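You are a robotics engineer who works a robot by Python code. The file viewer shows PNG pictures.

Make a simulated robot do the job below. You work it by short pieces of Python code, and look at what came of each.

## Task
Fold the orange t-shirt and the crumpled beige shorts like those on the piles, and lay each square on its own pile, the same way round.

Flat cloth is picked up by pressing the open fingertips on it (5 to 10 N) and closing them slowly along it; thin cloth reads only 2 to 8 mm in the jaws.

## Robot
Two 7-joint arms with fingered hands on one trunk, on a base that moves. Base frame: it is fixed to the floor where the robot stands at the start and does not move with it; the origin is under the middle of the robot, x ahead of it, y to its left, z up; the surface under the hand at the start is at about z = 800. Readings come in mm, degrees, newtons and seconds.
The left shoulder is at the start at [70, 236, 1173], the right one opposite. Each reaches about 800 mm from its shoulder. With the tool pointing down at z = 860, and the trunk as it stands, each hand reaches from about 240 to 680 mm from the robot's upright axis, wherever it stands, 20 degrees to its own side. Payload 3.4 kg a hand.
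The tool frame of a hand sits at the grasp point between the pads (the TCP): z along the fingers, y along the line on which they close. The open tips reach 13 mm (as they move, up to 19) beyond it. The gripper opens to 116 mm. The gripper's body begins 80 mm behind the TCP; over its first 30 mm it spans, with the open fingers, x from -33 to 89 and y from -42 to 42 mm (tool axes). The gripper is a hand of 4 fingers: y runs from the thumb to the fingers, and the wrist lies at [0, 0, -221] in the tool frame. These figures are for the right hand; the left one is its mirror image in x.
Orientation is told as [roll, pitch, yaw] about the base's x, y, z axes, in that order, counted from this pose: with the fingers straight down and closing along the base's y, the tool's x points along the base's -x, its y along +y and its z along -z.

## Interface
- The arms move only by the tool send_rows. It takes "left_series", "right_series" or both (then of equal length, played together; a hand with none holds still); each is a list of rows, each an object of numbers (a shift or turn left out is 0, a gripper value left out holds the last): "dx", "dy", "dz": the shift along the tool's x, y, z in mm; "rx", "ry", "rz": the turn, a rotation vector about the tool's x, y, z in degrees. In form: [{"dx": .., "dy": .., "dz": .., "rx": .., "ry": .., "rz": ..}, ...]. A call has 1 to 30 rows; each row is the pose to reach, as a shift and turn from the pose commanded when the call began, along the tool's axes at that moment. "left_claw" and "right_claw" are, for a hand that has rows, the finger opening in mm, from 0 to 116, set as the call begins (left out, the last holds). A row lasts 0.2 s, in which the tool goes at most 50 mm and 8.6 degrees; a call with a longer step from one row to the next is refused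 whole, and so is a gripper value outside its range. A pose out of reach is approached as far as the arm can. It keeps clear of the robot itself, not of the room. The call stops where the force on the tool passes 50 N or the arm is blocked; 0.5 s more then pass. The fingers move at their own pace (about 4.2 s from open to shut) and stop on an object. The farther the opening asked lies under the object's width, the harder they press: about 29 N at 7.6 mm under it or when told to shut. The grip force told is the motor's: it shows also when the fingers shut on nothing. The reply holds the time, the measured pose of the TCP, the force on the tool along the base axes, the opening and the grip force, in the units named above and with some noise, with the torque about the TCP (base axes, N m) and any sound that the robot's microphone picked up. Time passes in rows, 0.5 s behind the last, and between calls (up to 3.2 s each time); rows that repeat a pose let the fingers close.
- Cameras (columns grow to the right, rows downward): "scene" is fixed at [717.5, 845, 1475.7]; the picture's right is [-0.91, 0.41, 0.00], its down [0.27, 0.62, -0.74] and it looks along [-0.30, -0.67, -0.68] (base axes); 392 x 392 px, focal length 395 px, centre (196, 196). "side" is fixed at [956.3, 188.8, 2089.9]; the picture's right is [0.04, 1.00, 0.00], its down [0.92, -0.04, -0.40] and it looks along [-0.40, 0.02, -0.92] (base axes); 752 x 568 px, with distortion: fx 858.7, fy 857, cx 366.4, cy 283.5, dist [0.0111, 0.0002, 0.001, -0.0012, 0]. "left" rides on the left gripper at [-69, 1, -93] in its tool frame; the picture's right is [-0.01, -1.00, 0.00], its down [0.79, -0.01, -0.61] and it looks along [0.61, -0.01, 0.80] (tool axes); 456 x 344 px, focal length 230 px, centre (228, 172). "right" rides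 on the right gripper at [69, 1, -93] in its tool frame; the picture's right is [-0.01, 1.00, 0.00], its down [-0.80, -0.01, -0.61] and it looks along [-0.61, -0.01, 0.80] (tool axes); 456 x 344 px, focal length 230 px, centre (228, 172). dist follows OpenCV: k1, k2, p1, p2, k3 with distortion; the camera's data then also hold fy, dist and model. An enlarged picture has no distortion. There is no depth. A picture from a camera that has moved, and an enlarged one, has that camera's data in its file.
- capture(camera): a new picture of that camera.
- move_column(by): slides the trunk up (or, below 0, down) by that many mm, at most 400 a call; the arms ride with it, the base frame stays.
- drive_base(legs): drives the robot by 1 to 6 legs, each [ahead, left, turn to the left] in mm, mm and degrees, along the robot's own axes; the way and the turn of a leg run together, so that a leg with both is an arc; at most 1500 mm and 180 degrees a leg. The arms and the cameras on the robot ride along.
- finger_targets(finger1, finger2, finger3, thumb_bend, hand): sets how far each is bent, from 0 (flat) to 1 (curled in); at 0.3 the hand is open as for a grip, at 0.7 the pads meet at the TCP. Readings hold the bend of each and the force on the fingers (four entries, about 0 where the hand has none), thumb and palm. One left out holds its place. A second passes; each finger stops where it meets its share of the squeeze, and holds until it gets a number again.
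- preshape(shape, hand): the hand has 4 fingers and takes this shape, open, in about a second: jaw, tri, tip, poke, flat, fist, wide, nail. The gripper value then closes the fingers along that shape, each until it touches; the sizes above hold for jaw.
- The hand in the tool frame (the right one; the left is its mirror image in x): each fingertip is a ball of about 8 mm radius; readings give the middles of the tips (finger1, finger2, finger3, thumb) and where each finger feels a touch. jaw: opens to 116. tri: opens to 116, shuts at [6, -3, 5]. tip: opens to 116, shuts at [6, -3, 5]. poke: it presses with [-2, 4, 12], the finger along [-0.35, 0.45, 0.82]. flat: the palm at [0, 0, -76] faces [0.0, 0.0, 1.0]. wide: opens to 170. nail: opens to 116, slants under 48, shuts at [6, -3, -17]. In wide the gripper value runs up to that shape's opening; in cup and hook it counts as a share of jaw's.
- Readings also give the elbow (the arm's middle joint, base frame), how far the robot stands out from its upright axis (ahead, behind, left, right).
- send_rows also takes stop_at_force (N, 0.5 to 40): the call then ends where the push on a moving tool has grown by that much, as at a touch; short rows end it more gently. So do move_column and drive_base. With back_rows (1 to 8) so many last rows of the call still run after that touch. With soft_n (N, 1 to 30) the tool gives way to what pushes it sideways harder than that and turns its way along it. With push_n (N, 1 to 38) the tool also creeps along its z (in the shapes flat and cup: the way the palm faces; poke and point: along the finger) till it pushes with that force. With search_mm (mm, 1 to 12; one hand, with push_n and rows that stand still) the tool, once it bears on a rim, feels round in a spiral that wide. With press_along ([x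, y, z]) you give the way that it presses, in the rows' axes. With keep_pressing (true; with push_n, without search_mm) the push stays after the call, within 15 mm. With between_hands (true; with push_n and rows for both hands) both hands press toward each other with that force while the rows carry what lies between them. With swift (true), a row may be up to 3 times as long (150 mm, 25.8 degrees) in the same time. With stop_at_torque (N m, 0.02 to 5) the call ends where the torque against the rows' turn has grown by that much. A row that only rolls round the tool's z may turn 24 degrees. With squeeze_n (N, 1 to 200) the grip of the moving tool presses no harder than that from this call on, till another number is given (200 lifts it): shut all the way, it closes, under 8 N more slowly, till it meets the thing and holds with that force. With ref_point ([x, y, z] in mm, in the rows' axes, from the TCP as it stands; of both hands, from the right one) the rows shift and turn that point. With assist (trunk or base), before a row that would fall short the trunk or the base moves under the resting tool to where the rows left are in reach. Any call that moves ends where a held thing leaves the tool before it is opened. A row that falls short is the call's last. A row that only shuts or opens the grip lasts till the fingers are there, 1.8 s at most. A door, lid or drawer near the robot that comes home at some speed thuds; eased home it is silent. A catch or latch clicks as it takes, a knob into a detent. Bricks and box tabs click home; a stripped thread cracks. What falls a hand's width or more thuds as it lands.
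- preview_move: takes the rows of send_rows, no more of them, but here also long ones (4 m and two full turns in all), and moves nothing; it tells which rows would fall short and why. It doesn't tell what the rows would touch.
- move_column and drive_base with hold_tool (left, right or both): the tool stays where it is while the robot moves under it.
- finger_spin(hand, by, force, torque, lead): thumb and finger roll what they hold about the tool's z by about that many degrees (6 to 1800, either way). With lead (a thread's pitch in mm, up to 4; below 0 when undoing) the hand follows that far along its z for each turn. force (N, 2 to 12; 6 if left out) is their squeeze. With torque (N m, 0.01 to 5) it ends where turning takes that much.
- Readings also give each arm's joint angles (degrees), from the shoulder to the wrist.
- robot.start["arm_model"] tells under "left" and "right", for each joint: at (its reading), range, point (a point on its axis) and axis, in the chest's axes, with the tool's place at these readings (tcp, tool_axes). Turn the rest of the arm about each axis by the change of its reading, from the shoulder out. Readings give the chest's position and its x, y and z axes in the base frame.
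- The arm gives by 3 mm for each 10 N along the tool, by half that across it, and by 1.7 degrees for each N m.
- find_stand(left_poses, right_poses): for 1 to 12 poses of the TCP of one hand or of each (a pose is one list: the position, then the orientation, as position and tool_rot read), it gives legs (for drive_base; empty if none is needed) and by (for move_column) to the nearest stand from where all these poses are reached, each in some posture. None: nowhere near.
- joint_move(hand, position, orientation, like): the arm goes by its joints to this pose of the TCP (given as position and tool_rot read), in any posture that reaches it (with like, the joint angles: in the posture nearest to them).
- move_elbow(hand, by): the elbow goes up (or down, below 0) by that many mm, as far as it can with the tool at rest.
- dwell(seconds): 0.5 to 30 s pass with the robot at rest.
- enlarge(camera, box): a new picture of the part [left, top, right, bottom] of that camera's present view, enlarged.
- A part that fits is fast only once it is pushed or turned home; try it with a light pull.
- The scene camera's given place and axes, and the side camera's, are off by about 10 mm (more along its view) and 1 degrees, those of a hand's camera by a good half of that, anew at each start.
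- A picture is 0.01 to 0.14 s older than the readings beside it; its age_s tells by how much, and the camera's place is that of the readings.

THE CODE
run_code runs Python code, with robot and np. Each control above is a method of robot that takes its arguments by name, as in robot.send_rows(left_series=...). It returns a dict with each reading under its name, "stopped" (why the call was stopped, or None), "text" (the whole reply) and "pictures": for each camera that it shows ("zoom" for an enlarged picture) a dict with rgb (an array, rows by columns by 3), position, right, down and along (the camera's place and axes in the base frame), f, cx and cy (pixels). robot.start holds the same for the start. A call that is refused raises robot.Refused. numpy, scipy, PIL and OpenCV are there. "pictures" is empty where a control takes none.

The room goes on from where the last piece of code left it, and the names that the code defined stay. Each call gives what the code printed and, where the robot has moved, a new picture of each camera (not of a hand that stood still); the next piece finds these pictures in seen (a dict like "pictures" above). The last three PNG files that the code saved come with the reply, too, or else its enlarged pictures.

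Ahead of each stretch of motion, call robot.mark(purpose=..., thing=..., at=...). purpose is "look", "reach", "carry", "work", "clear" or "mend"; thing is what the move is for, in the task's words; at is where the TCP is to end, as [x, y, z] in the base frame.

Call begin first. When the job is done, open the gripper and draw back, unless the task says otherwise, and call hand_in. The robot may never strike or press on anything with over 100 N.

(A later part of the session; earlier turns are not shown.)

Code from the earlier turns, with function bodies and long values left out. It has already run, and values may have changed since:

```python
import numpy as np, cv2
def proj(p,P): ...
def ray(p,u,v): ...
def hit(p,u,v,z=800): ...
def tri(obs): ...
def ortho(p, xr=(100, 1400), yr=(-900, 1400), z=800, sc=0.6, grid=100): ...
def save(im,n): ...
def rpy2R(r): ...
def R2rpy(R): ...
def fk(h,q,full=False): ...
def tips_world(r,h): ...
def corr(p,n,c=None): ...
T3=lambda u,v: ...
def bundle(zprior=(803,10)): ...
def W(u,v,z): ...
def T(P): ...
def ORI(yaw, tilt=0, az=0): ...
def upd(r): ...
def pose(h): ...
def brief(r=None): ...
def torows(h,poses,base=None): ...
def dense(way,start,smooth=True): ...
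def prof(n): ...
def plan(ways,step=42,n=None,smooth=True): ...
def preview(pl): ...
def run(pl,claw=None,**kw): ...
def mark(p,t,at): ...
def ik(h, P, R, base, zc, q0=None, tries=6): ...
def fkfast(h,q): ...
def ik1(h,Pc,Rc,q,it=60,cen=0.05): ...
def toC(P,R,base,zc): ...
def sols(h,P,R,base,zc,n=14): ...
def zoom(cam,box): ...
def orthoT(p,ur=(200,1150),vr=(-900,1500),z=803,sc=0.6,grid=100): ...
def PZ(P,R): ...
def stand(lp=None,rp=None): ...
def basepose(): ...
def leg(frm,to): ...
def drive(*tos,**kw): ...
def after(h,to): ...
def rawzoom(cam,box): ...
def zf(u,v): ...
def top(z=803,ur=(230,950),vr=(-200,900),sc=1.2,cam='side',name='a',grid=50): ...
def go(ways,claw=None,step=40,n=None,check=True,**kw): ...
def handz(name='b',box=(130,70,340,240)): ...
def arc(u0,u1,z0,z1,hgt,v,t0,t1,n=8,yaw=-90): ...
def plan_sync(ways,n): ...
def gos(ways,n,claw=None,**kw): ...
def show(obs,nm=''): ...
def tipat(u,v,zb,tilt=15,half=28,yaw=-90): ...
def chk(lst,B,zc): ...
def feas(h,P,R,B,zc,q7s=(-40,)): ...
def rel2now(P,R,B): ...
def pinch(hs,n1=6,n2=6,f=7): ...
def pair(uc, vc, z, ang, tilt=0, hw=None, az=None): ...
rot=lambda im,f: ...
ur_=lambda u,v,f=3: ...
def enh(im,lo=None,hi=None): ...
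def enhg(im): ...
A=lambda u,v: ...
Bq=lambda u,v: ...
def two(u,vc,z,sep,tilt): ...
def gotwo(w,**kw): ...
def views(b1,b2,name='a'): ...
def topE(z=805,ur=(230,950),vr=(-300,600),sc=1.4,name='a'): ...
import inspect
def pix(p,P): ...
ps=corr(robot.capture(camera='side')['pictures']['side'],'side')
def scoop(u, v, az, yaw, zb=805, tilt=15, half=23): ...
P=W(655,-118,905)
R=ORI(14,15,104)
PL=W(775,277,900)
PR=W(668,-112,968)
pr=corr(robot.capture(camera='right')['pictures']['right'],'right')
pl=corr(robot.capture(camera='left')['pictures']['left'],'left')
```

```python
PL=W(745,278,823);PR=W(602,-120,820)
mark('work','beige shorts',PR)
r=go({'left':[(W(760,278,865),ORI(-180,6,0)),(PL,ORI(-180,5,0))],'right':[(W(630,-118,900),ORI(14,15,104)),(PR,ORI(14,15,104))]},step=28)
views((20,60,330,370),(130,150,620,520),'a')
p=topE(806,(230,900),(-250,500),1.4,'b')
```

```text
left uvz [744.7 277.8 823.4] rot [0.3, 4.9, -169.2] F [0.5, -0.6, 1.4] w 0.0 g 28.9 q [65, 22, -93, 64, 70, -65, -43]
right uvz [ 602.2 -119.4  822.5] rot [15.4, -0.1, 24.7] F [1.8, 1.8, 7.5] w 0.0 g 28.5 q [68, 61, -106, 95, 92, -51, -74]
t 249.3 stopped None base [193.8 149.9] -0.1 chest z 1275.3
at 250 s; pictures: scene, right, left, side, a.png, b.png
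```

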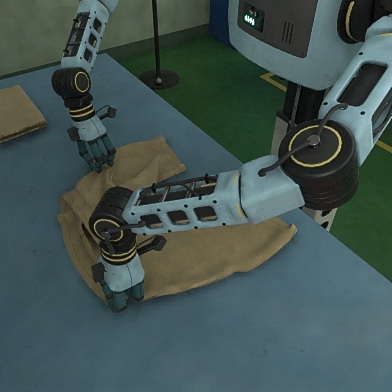

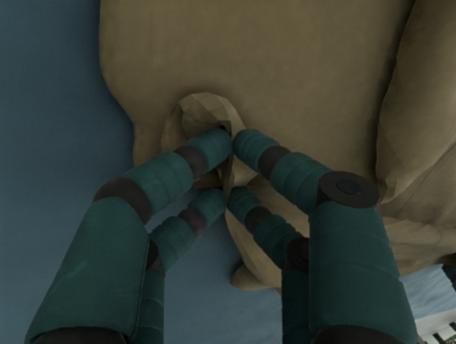

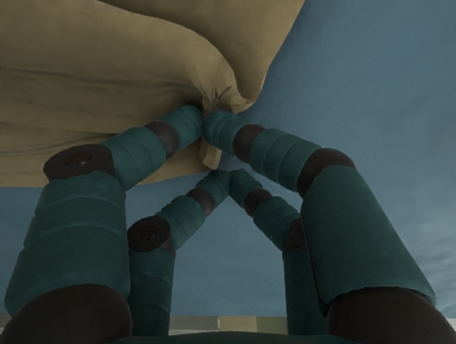

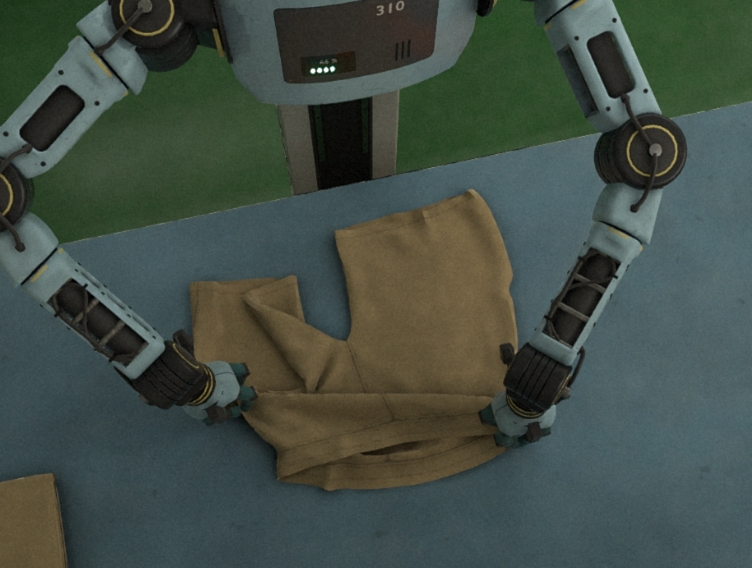

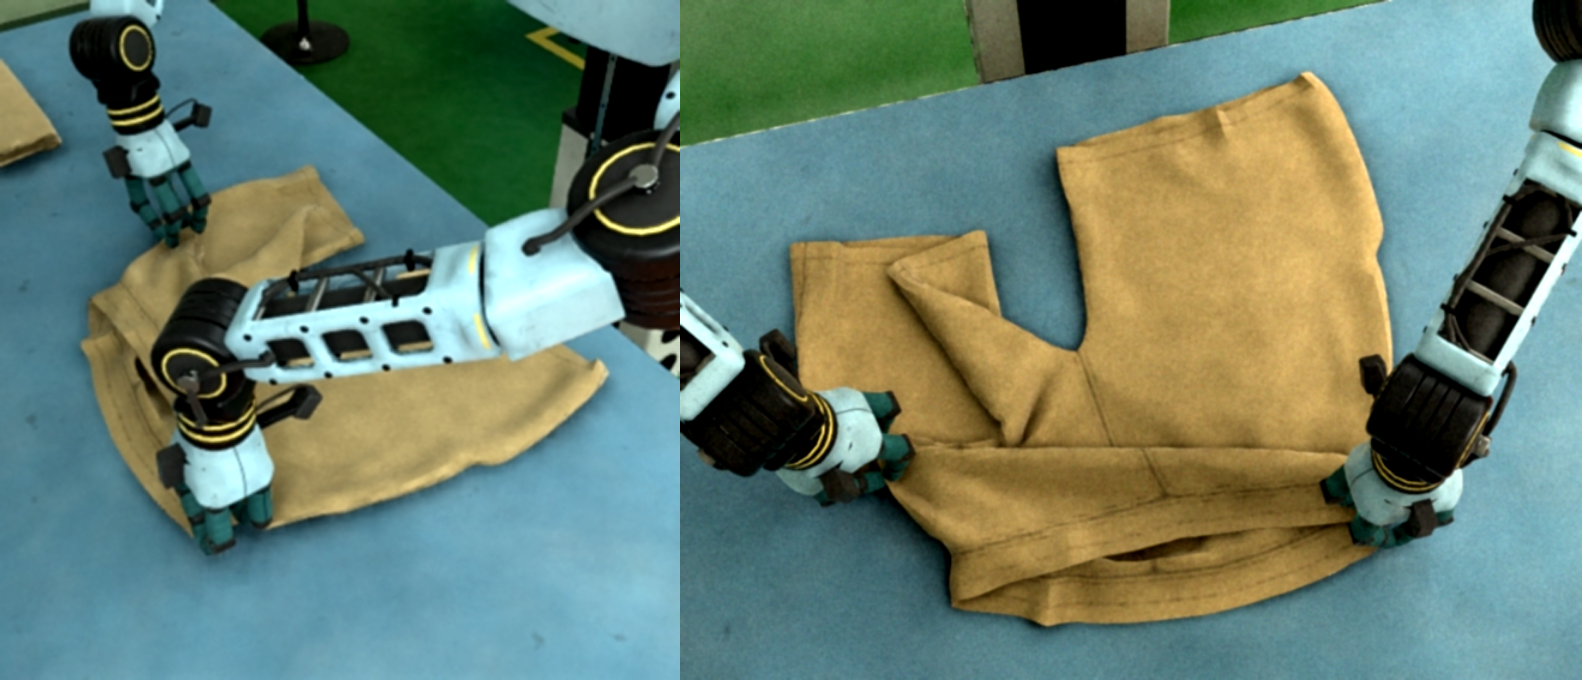

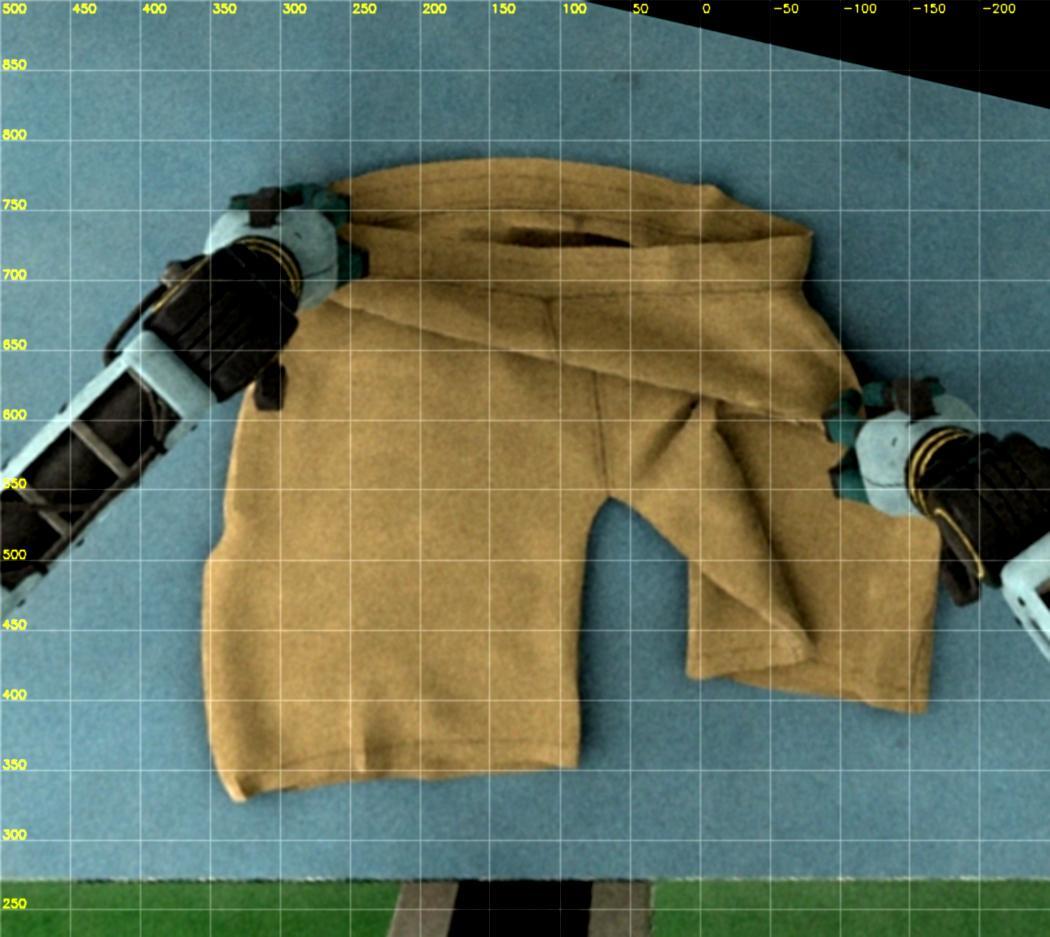

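```python
c=pix(ps,W(725,-50,815));z1=zoom('side',(c[0]-64,c[1]-48,c[0]+64,c[1]+48))
z2=zoom('scene',(45,170,125,250))
print(z1['rgb'].shape,z2['rgb'].shape)
save(enh(z1['rgb']),'a');save(enh(z2['rgb']),'b')
```

```text
(567, 752, 3) (392, 392, 3)
at 250 s; pictures: a.png, b.png
```

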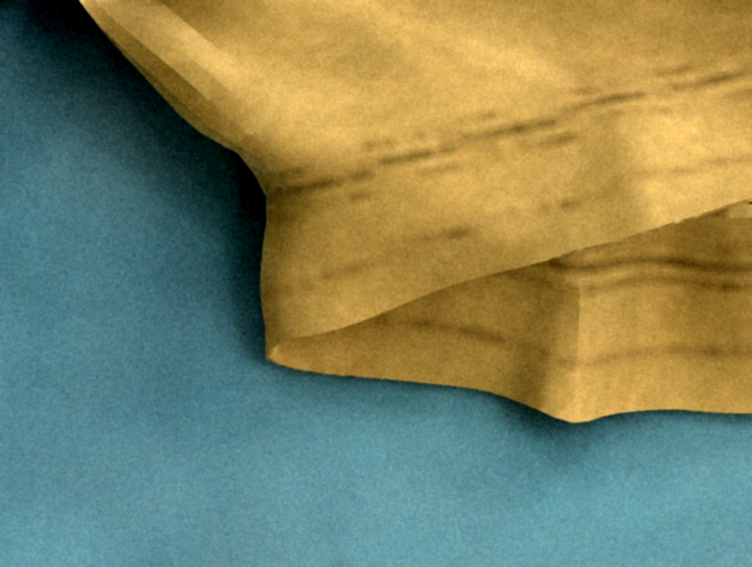

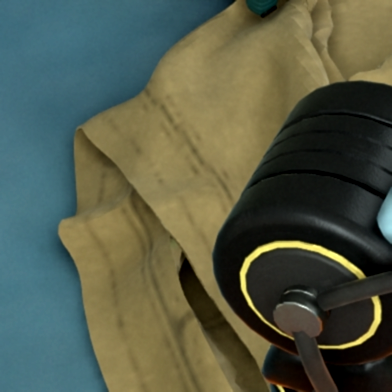

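```python
show([(z1,270,357),(z2,78,127)])
show([(z1,268,190),(z2,143,91)])
show([(z1,576,421),(z2,60,224)])
```

```text
[734.  -79.6 806.9] [0.1, 0.1]
 [697.8 -71.4 820.5] [2.1, 2.1]
 [768.   -7.5 817.7] [0.8, 0.8]
at 250 s; pictures: none, as the robot has not moved
```

```python
P,R=scoop(735,-93,90,0)
mark('clear','beige shorts',W(602,-120,850))
r=go({'right':[(W(602,-120,826),ORI(14,15,104))]},claw={'right':30},n=4)
mark('reach','beige shorts',P)
r=go({'right':[(W(612,-122,868),ORI(12,15,102)),(W(715,-88,866),R),(P+np.array([0,0,18.]),R)]},step=30)
pr=corr(robot.capture(camera='right')['pictures']['right'],'right')
save(cv2.resize(enh(pr['rgb']),None,fx=2,fy=2,interpolation=cv2.INTER_CUBIC),'c')
save(enh(orthoT(pr,(650,820),(-170,20),808,4,50)),'b')
```

```text
left uvz [745.1 277.2 823.4] rot [0.3, 4.8, -169.2] F [0.0, 0.0, 1.0] w 0.0 g 28.7 q [65, 22, -93, 64, 70, -65, -43]
right uvz [ 601.3 -120.5  823.3] rot [15.1, 0.0, 24.8] F [0.3, 1.0, 0.8] w 22.7 g 19.5 q [68, 62, -106, 96, 91, -51, -74]
t 252.0 stopped None base [193.7 149.9] -0.1 chest z 1275.0
STOPPED stopped in row 8 (right hand): the held thing left the tool; the commanded pose is now the measured one
left uvz [744.7 277.3 823.6] rot [0.3, 4.9, -169.2] F [0.3, -0.2, 0.7] w 0.0 g 28.8 q [65, 22, -93, 64, 70, -65, -43]
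right uvz [732.7 -74.  846.3] rot [14.9, 0.0, 10.7] F [0.3, 0.0, 0.2] w 30.4 g 0.0 q [71, 39, -100, 67, 99, -58, -67]
t 254.2 stopped stopped in row 8 (right hand): the held thing left the tool; the commanded pose is now the measured one base [193.7 149.9] -0.1 chest z 1275.1
at 254 s; pictures: scene, right, side, c.png, b.png
```

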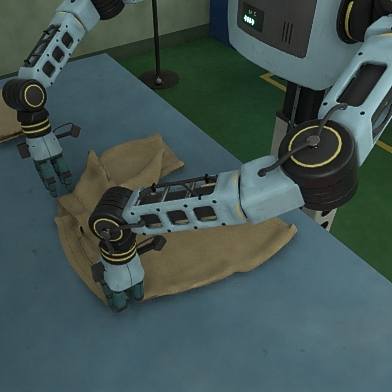

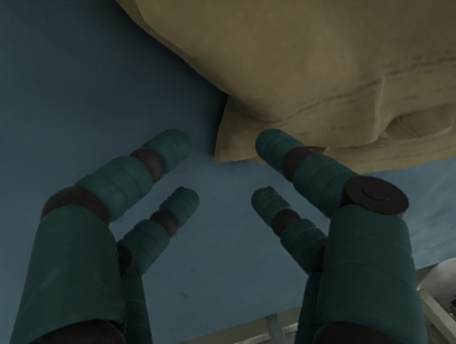

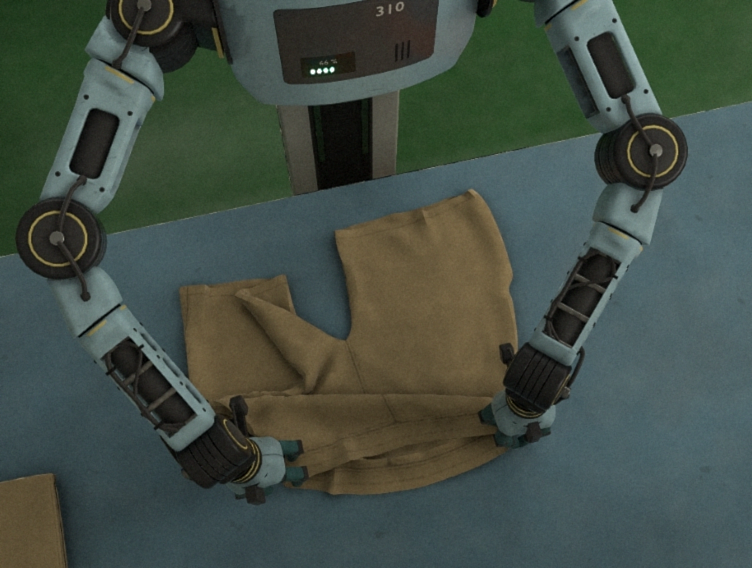

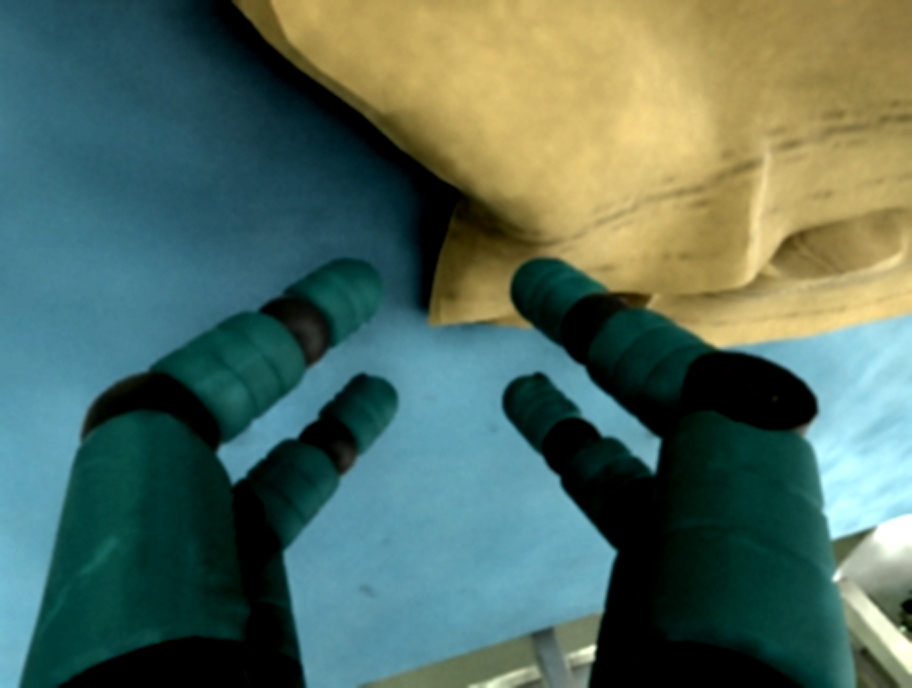

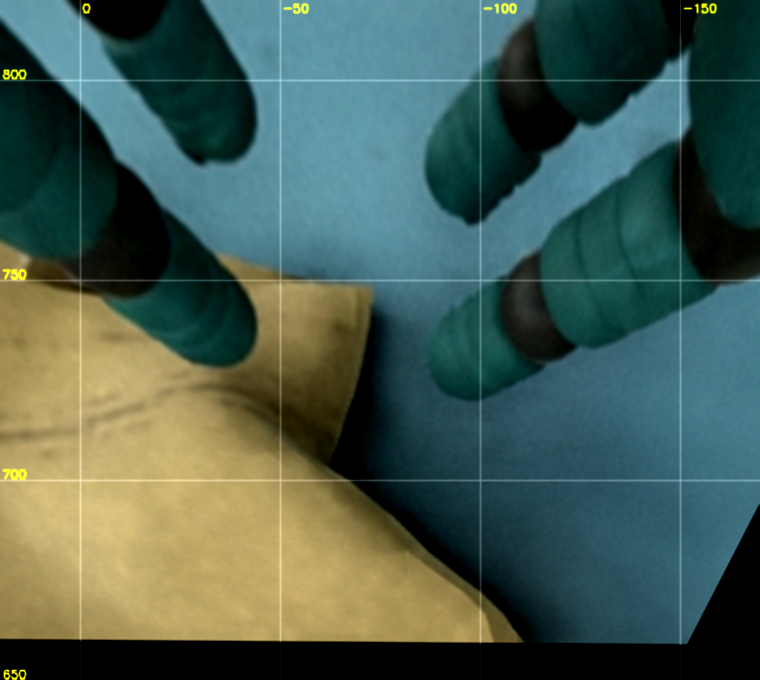

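```python
P,R=scoop(747,-83,90,0)
mark('reach','beige shorts',P)
r=go({'right':[(P,R)]},step=15)
pinch(['right'],n1=4,n2=6,f=6)
pr=corr(robot.capture(camera='right')['pictures']['right'],'right')
save(cv2.resize(enh(pr['rgb']),None,fx=2,fy=2,interpolation=cv2.INTER_CUBIC),'c')
```

```text
left uvz [745.1 277.5 823.3] rot [0.3, 4.8, -169.2] F [0.1, -0.2, 0.9] w 0.0 g 29.1 q [65, 22, -93, 64, 70, -65, -43]
right uvz [747.  -61.7 823.7] rot [14.9, 0.0, 10.8] F [0.0, 0.2, -0.3] w 30.5 g 0.0 q [68, 33, -98, 57, 100, -57, -71]
t 255.0 stopped None base [193.8 149.9] -0.1 chest z 1275.1
pressed [([746.9, -61.1, 819.7], [0.8, -1.7, 5.8])]
left uvz [744.5 277.6 823.6] rot [0.3, 4.9, -169.2] F [0.3, 0.0, 0.4] w 0.0 g 28.9 q [65, 22, -93, 64, 70, -65, -43]
right uvz [747.2 -59.2 815.7] rot [14.9, 0.1, 10.8] F [-1.1, -0.6, 5.4] w 0.0 g 28.8 q [67, 31, -98, 54, 100, -57, -72]
t 258.9 stopped None base [193.7 149.9] -0.1 chest z 1275.1
[[[18.4, 9.0, 6.2], [-18.8, 2.6, 5.3], [-18.9, -6.0, 4.8], [19.1, -5.9, 5.5]]]
at 259 s; pictures: scene, right, side, c.png
```

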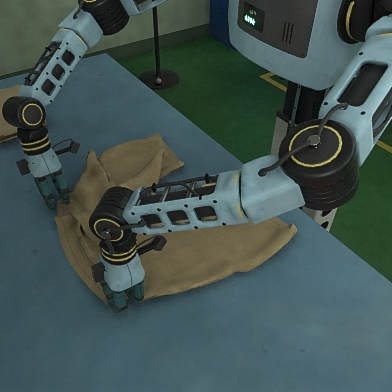

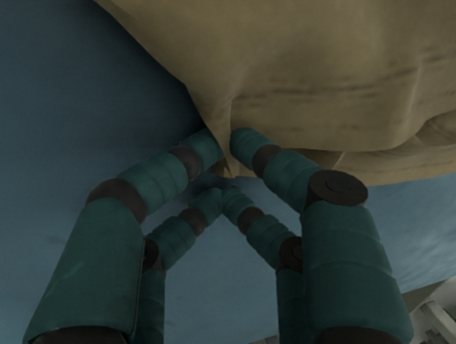

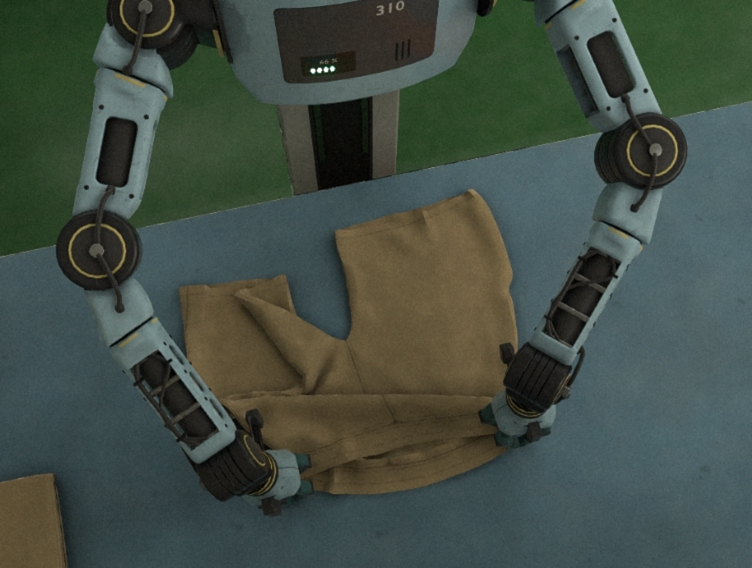

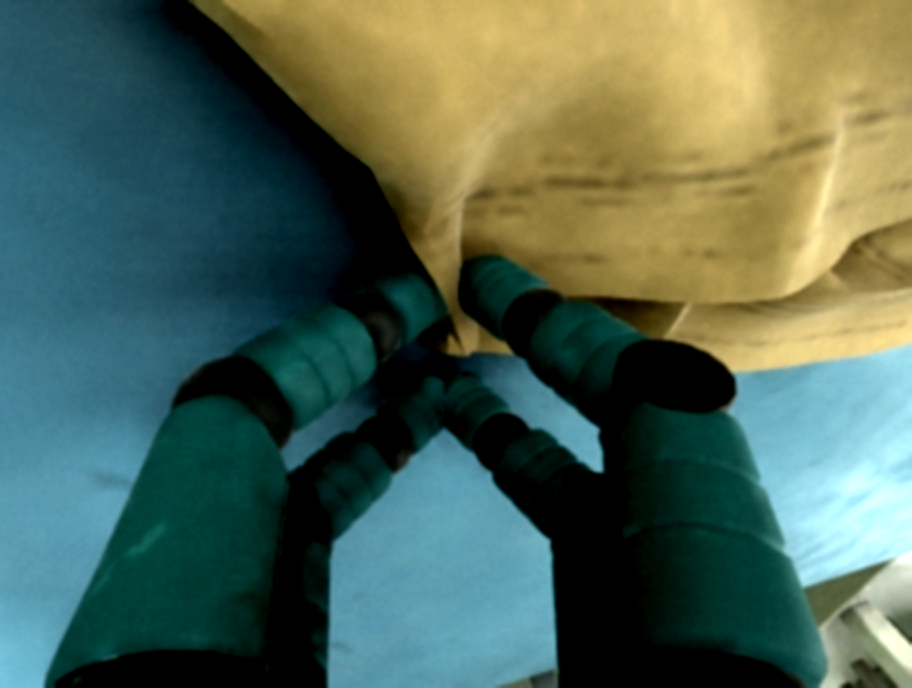

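```python
def pr2(u,vc,z,sep,tilt):
    return {'left':(W(u,vc+sep/2,z),ORI(-180,tilt,0)),'right':(W(u,vc-sep/2,z),ORI(0,tilt,0))}
def ways2(lst): return {h:[w[h] for w in lst] for h in('left','right')}
L=[pr2(750,110,900,345,12),pr2(720,112,1050,346,28),pr2(660,115,1200,346,45)]
mark('work','beige shorts',L[-1]['right'][0])
r=go(ways2(L),step=40)
views((0,20,330,350),(130,150,620,520),'a')
pr=corr(robot.capture(camera='right')['pictures']['right'],'right');pl=corr(robot.capture(camera='left')['pictures']['left'],'left')
save(cv2.resize(np.hstack([enh(pl['rgb']),enh(pr['rgb'])]),None,fx=1.7,fy=1.7,interpolation=cv2.INTER_CUBIC),'c')
```

```text
left uvz [ 660.7  287.8 1199.7] rot [-0.2, 45.0, -169.6] F [1.1, -0.2, -1.1] w 0.0 g 29.0 q [96, 53, -77, 137, 61, -94, -9]
right uvz [ 658.9  -58.5 1197.3] rot [0.0, -45.3, 10.6] F [-0.6, 1.2, -1.1] w 0.0 g 29.1 q [112, 69, -94, 141, 65, -81, -16]
t 262.1 stopped None base [193.8 149.9] -0.1 chest z 1274.3
at 263 s; pictures: scene, right, left, side, a.png, c.png
```

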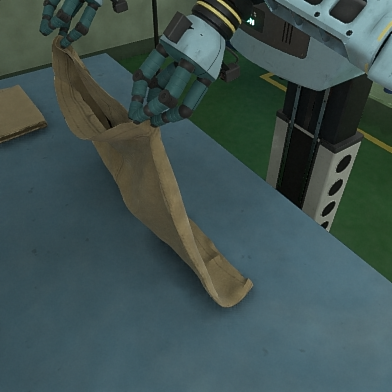

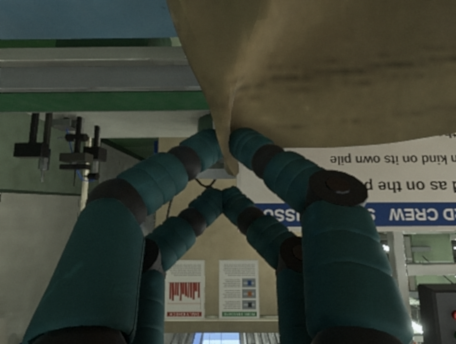

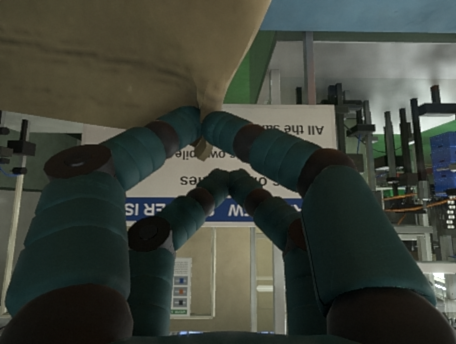

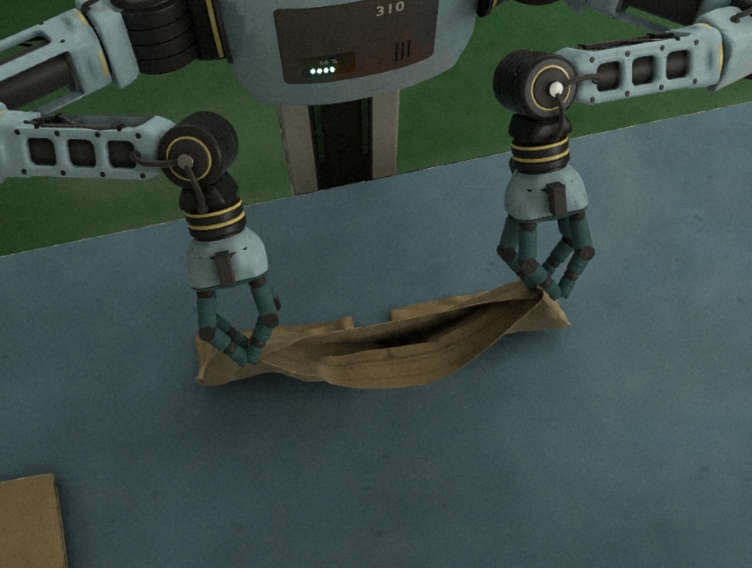

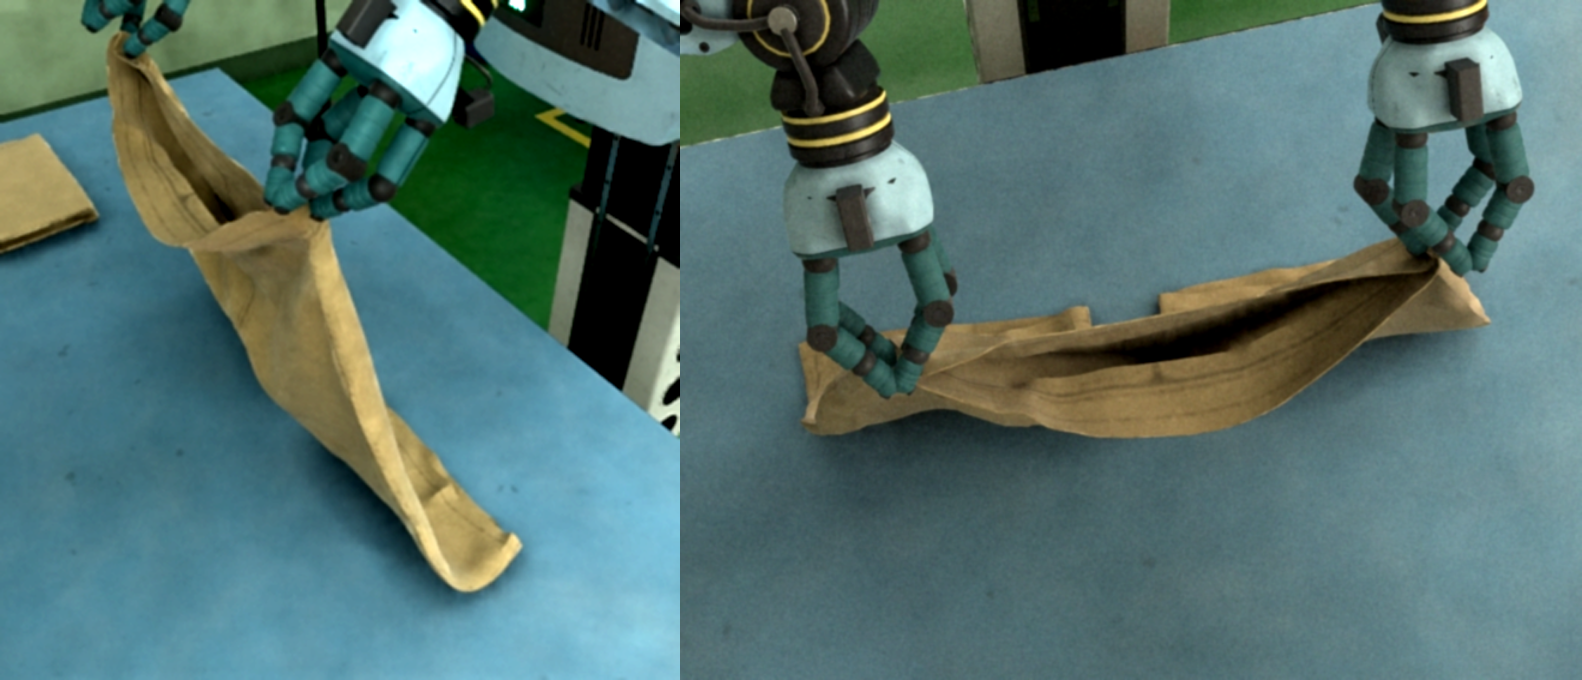

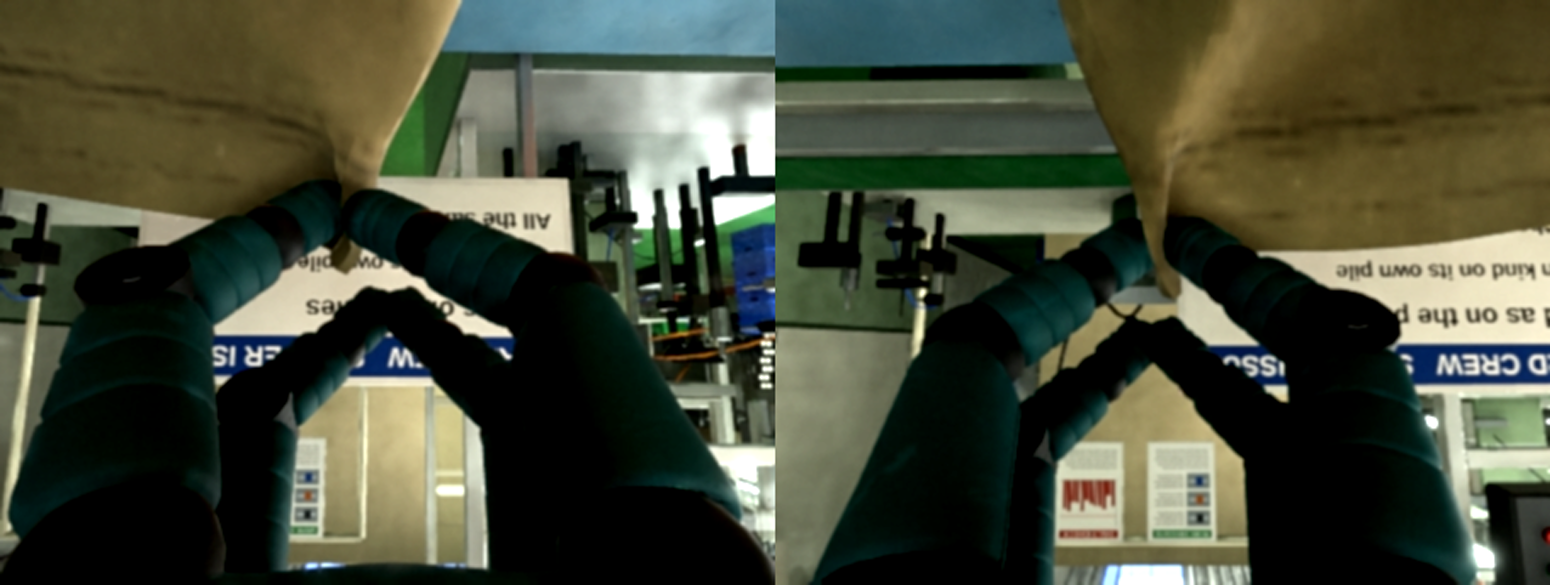

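```python
L=[pr2(680,115,1300,346,58)]
mark('work','beige shorts',W(240,-58,1300))
r=go(ways2(L),step=35)
if r is not None:
    r=drive((-246,150,0));brief()
    views((60,0,392,332),(130,0,620,370),'a')
```

```text
left uvz [ 679.7  287.9 1300.2] rot [0.4, 58.0, -168.8] F [0.0, 0.5, -1.3] w 0.0 g 28.8 q [104, 51, -71, 134, 59, -96, -13]
right uvz [ 680.   -58.4 1300. ] rot [0.5, -57.8, 10.3] F [-0.9, 1.3, -1.3] w 0.0 g 29.2 q [120, 67, -88, 137, 66, -82, -19]
t 264.2 stopped None base [193.8 149.9] -0.1 chest z 1275.3
left uvz [ 244.3  291.  1300.7] rot [0.5, 58.1, -168.7] F [0.7, -0.2, -1.5] w 0.0 g 28.9 q [104, 51, -71, 134, 59, -96, -13]
right uvz [ 244.4  -55.8 1300.7] rot [0.5, -57.9, 10.2] F [0.0, 1.1, -0.8] w 0.0 g 29.3 q [120, 67, -87, 137, 66, -82, -19]
t 267.3 stopped None base [-237.8  150.8] -0.5 chest z 1275.3
at 267 s; pictures: scene, right, left, side, a.png
```

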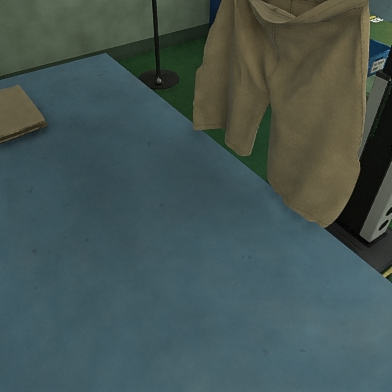

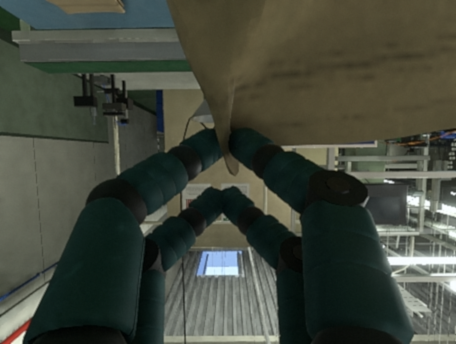

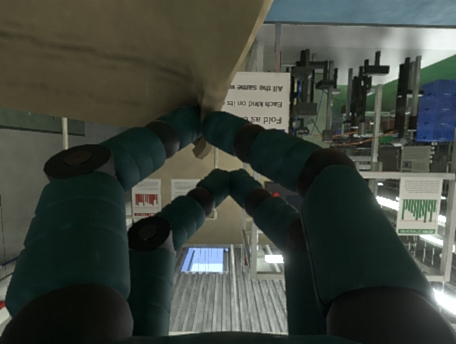

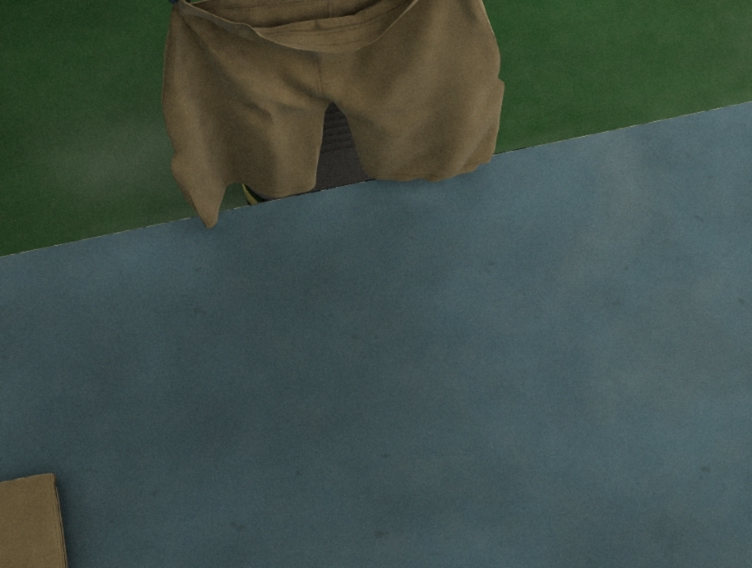

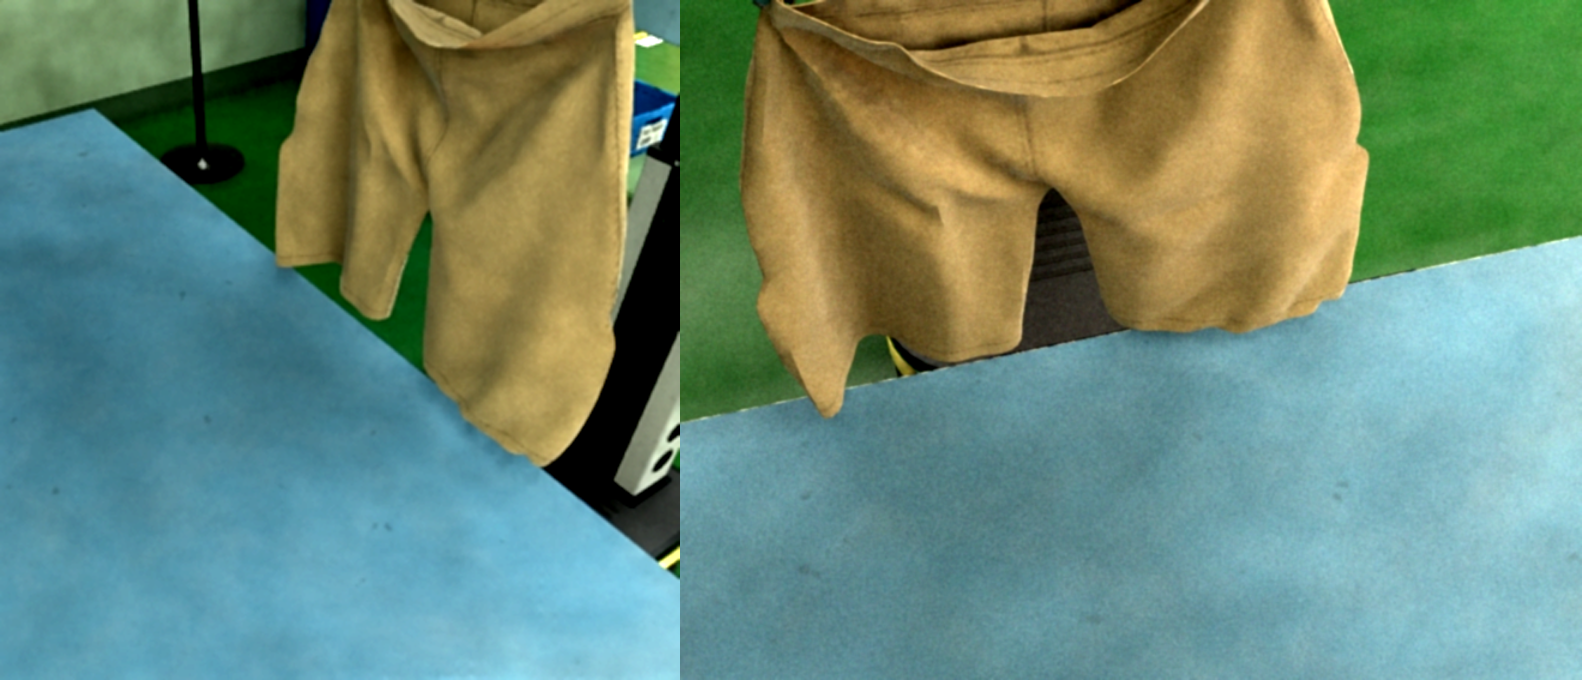

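```python
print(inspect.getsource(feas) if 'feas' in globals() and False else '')
for zc in(1275,1200):
  for B in[(200,600,-50),(186,655,-60),(170,690,-70)]:
    print('start',zc,B)
    chk([('left',W(775,288,823),ORI(-180,8,-45)),('right',W(325,378,822),ORI(0,15,-90)),('right',W(325,378,822),ORI(-180,15,-90))],B,zc)
for zc in(1275,1200):
  for B in[(186,250,-60),(186,130,-60)]:
    print('end',zc,B)
    chk([('left',W(775,-58,826),ORI(-180,35,90)),('right',W(325,-155,826),ORI(0,35,90)),('right',W(325,-155,826),ORI(-180,35,90))],B,zc)
```

```text
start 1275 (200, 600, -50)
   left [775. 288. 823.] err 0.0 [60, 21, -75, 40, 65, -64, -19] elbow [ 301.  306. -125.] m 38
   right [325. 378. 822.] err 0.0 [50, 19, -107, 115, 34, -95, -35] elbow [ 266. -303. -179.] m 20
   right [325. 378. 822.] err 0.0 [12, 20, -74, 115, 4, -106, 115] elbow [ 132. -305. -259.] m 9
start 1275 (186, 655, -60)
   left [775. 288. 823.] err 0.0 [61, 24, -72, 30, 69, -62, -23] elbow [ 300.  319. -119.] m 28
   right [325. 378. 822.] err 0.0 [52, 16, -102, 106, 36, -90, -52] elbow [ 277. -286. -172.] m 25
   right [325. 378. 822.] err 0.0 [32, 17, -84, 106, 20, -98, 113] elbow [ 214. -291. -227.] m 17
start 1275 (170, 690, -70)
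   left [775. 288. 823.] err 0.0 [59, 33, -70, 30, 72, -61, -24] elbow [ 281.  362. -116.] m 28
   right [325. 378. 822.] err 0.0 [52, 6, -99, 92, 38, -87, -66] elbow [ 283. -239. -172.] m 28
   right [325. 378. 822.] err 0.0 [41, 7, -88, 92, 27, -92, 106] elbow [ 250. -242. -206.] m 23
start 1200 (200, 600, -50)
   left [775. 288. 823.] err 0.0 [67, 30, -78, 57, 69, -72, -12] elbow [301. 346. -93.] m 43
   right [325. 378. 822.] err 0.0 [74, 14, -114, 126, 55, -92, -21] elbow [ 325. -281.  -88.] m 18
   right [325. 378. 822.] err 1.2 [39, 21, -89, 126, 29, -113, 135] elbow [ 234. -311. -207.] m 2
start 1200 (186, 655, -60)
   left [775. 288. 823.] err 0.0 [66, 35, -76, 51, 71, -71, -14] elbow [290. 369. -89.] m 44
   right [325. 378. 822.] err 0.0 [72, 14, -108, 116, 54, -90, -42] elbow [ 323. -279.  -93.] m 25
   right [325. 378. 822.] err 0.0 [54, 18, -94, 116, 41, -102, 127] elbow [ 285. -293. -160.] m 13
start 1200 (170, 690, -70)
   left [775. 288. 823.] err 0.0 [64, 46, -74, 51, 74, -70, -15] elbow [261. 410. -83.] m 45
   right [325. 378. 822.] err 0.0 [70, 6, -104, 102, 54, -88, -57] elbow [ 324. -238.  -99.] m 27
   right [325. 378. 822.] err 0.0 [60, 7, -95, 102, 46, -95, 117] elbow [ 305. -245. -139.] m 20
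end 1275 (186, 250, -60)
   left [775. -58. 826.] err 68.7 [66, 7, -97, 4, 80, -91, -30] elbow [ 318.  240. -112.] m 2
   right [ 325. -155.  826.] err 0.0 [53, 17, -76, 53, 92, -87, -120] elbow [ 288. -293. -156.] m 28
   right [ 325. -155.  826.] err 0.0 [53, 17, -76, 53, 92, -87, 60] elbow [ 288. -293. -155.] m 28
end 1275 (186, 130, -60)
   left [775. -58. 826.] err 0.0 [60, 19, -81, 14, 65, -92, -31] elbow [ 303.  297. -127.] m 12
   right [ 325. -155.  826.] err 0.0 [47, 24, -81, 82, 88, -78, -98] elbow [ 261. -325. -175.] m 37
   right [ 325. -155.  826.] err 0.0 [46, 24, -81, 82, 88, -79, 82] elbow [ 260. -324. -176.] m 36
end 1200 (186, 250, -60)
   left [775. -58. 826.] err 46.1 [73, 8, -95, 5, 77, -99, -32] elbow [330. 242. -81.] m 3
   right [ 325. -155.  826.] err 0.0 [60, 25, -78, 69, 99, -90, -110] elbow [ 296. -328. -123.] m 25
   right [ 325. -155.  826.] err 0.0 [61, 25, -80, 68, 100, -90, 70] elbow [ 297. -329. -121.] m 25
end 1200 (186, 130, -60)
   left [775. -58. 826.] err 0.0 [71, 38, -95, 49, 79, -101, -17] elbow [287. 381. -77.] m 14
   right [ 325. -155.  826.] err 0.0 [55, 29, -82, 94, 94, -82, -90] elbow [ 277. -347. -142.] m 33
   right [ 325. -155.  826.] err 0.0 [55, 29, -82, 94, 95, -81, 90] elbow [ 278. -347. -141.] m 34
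at 267 s; pictures: none, as the robot has not moved
```

```python
L=[pr2(208,117,1270,347,56),pr2(208,117,1120,347,42),pr2(262,117,960,347,20)]
mark('work','beige shorts',W(778,-58,823))
r=go(ways2(L),step=42)
if r is not None:
    upd(robot.move_column(by=-85));brief()
    r=drive((190,150,0));brief()
    views((20,40,352,372),(130,100,620,470),'a')
```

```text
NOT RUN: right hand would fall short: row 2, 3, 4, 5, 6 (row 2: joint 4 at its end (1 is at the shoulder); short by 7.0 mm and 0.0 degrees; another posture of the arm reaches the last pose; with assist the robot looks for a place from which the rows are in reach)
at 267 s; pictures: scene, side
```

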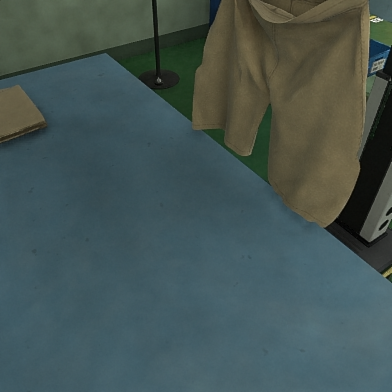

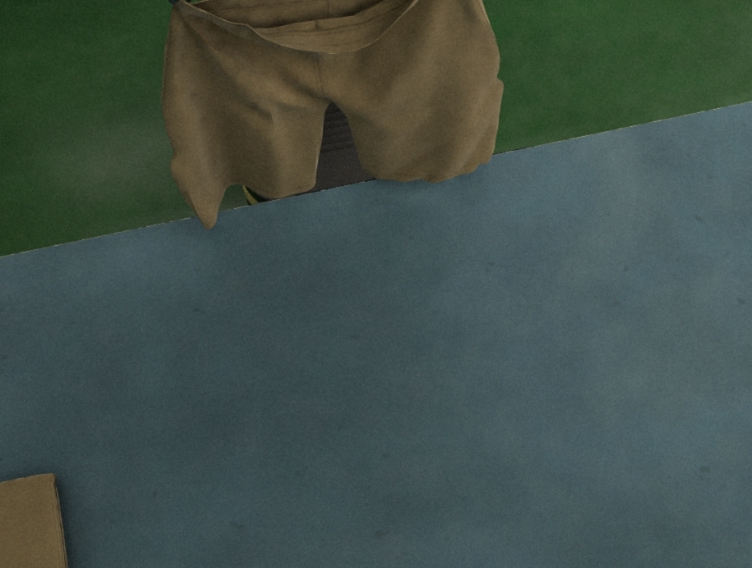

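```python
pS=corr(seen['side'],'side');pC=corr(seen['scene'],'scene')
show([(pS,209,226),(pC,193,130)]);show([(pS,315,189),(pC,251,155)]);show([(pS,492,160),(pC,330,225)])
L=[pr2(212,117,1270,347,44),pr2(205,117,1130,347,28),pr2(262,117,960,347,18)]
pl_=plan(ways2(L),step=42);print(len(pl_['left']))
print(robot.preview_move(**{h+'_series':torows(h,p) for h,p in pl_.items()})['text'][:200])
```

```text
[ 310.3 -113.8  824.5] [5.0, 5.0]
 [264.5  74.7 822.3] [10.1, 10.1]
 [289.4 375.8 833.3] [5.8, 5.8]
11
every row is in reach
left fingertips at the last pose, as now bent (base frame): [[191.0, 313.0, 949.0], [225.0, 334.0, 960.0], [223.0, 343.0, 960.0], [188.0, 327.0, 954.0]]
right fingertips at the l
at 271 s; pictures: scene, side
```

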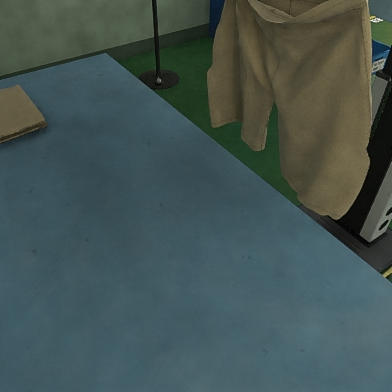

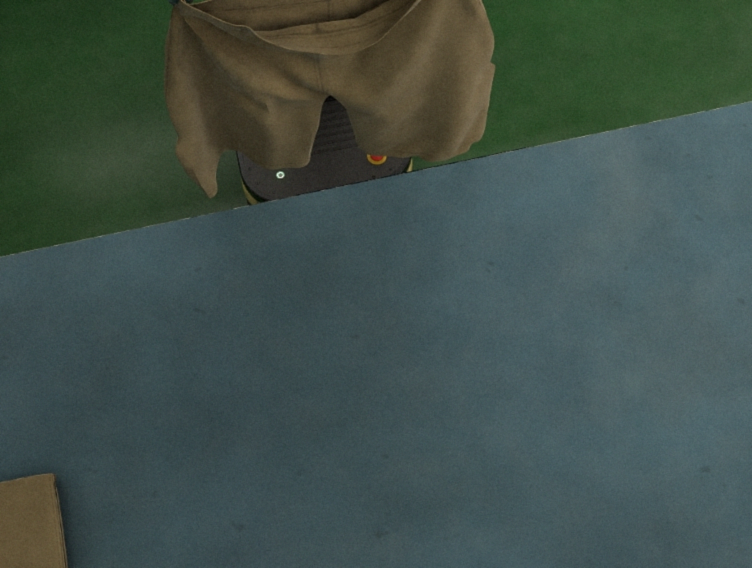

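```python
L=[pr2(208,117,1285,347,45),pr2(203,117,1130,347,28),pr2(262,117,960,347,18)]
mark('work','beige shorts',W(778,-58,823))
r=go(ways2(L),step=36)
if r is not None:
    upd(robot.move_column(by=-85));brief()
    r=drive((190,150,0));brief()
    views((20,40,352,372),(130,100,620,470),'a')
```

```text
left uvz [263.  290.7 959.2] rot [0.0, 18.1, -169.1] F [0.4, -1.0, -0.9] w 0.0 g 28.8 q [74, 44, -91, 109, 58, -76, -21]
right uvz [262.8 -56.3 958.8] rot [0.2, -18.1, 10.6] F [-0.8, 1.5, -1.0] w 0.0 g 29.5 q [89, 53, -107, 111, 65, -64, -25]
t 274.2 stopped None base [-237.9  150.8] -0.5 chest z 1274.9
left uvz [263.4 290.4 875.4] rot [0.0, 18.1, -169.1] F [0.7, -1.3, -0.9] w 0.0 g 28.9 q [75, 44, -91, 109, 59, -76, -21]
right uvz [262.  -56.2 874.8] rot [0.2, -18.1, 10.6] F [-0.6, 1.3, -0.9] w 0.0 g 29.2 q [91, 53, -109, 111, 66, -64, -24]
t 275.8 stopped None base [-237.9  150.8] -0.5 chest z 1188.3
left uvz [680.2 295.  876.3] rot [0.0, 18.2, -168.6] F [0.5, -0.5, -0.6] w 0.0 g 28.9 q [75, 44, -91, 109, 59, -76, -21]
right uvz [682.5 -51.9 875.7] rot [0.2, -18.1, 11.1] F [-1.1, 1.3, -0.8] w 0.0 g 28.6 q [91, 53, -109, 111, 66, -64, -24]
t 278.9 stopped None base [180.4 148.6] 0.0 chest z 1188.5
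at 279 s; pictures: scene, right, left, side, a.png
```

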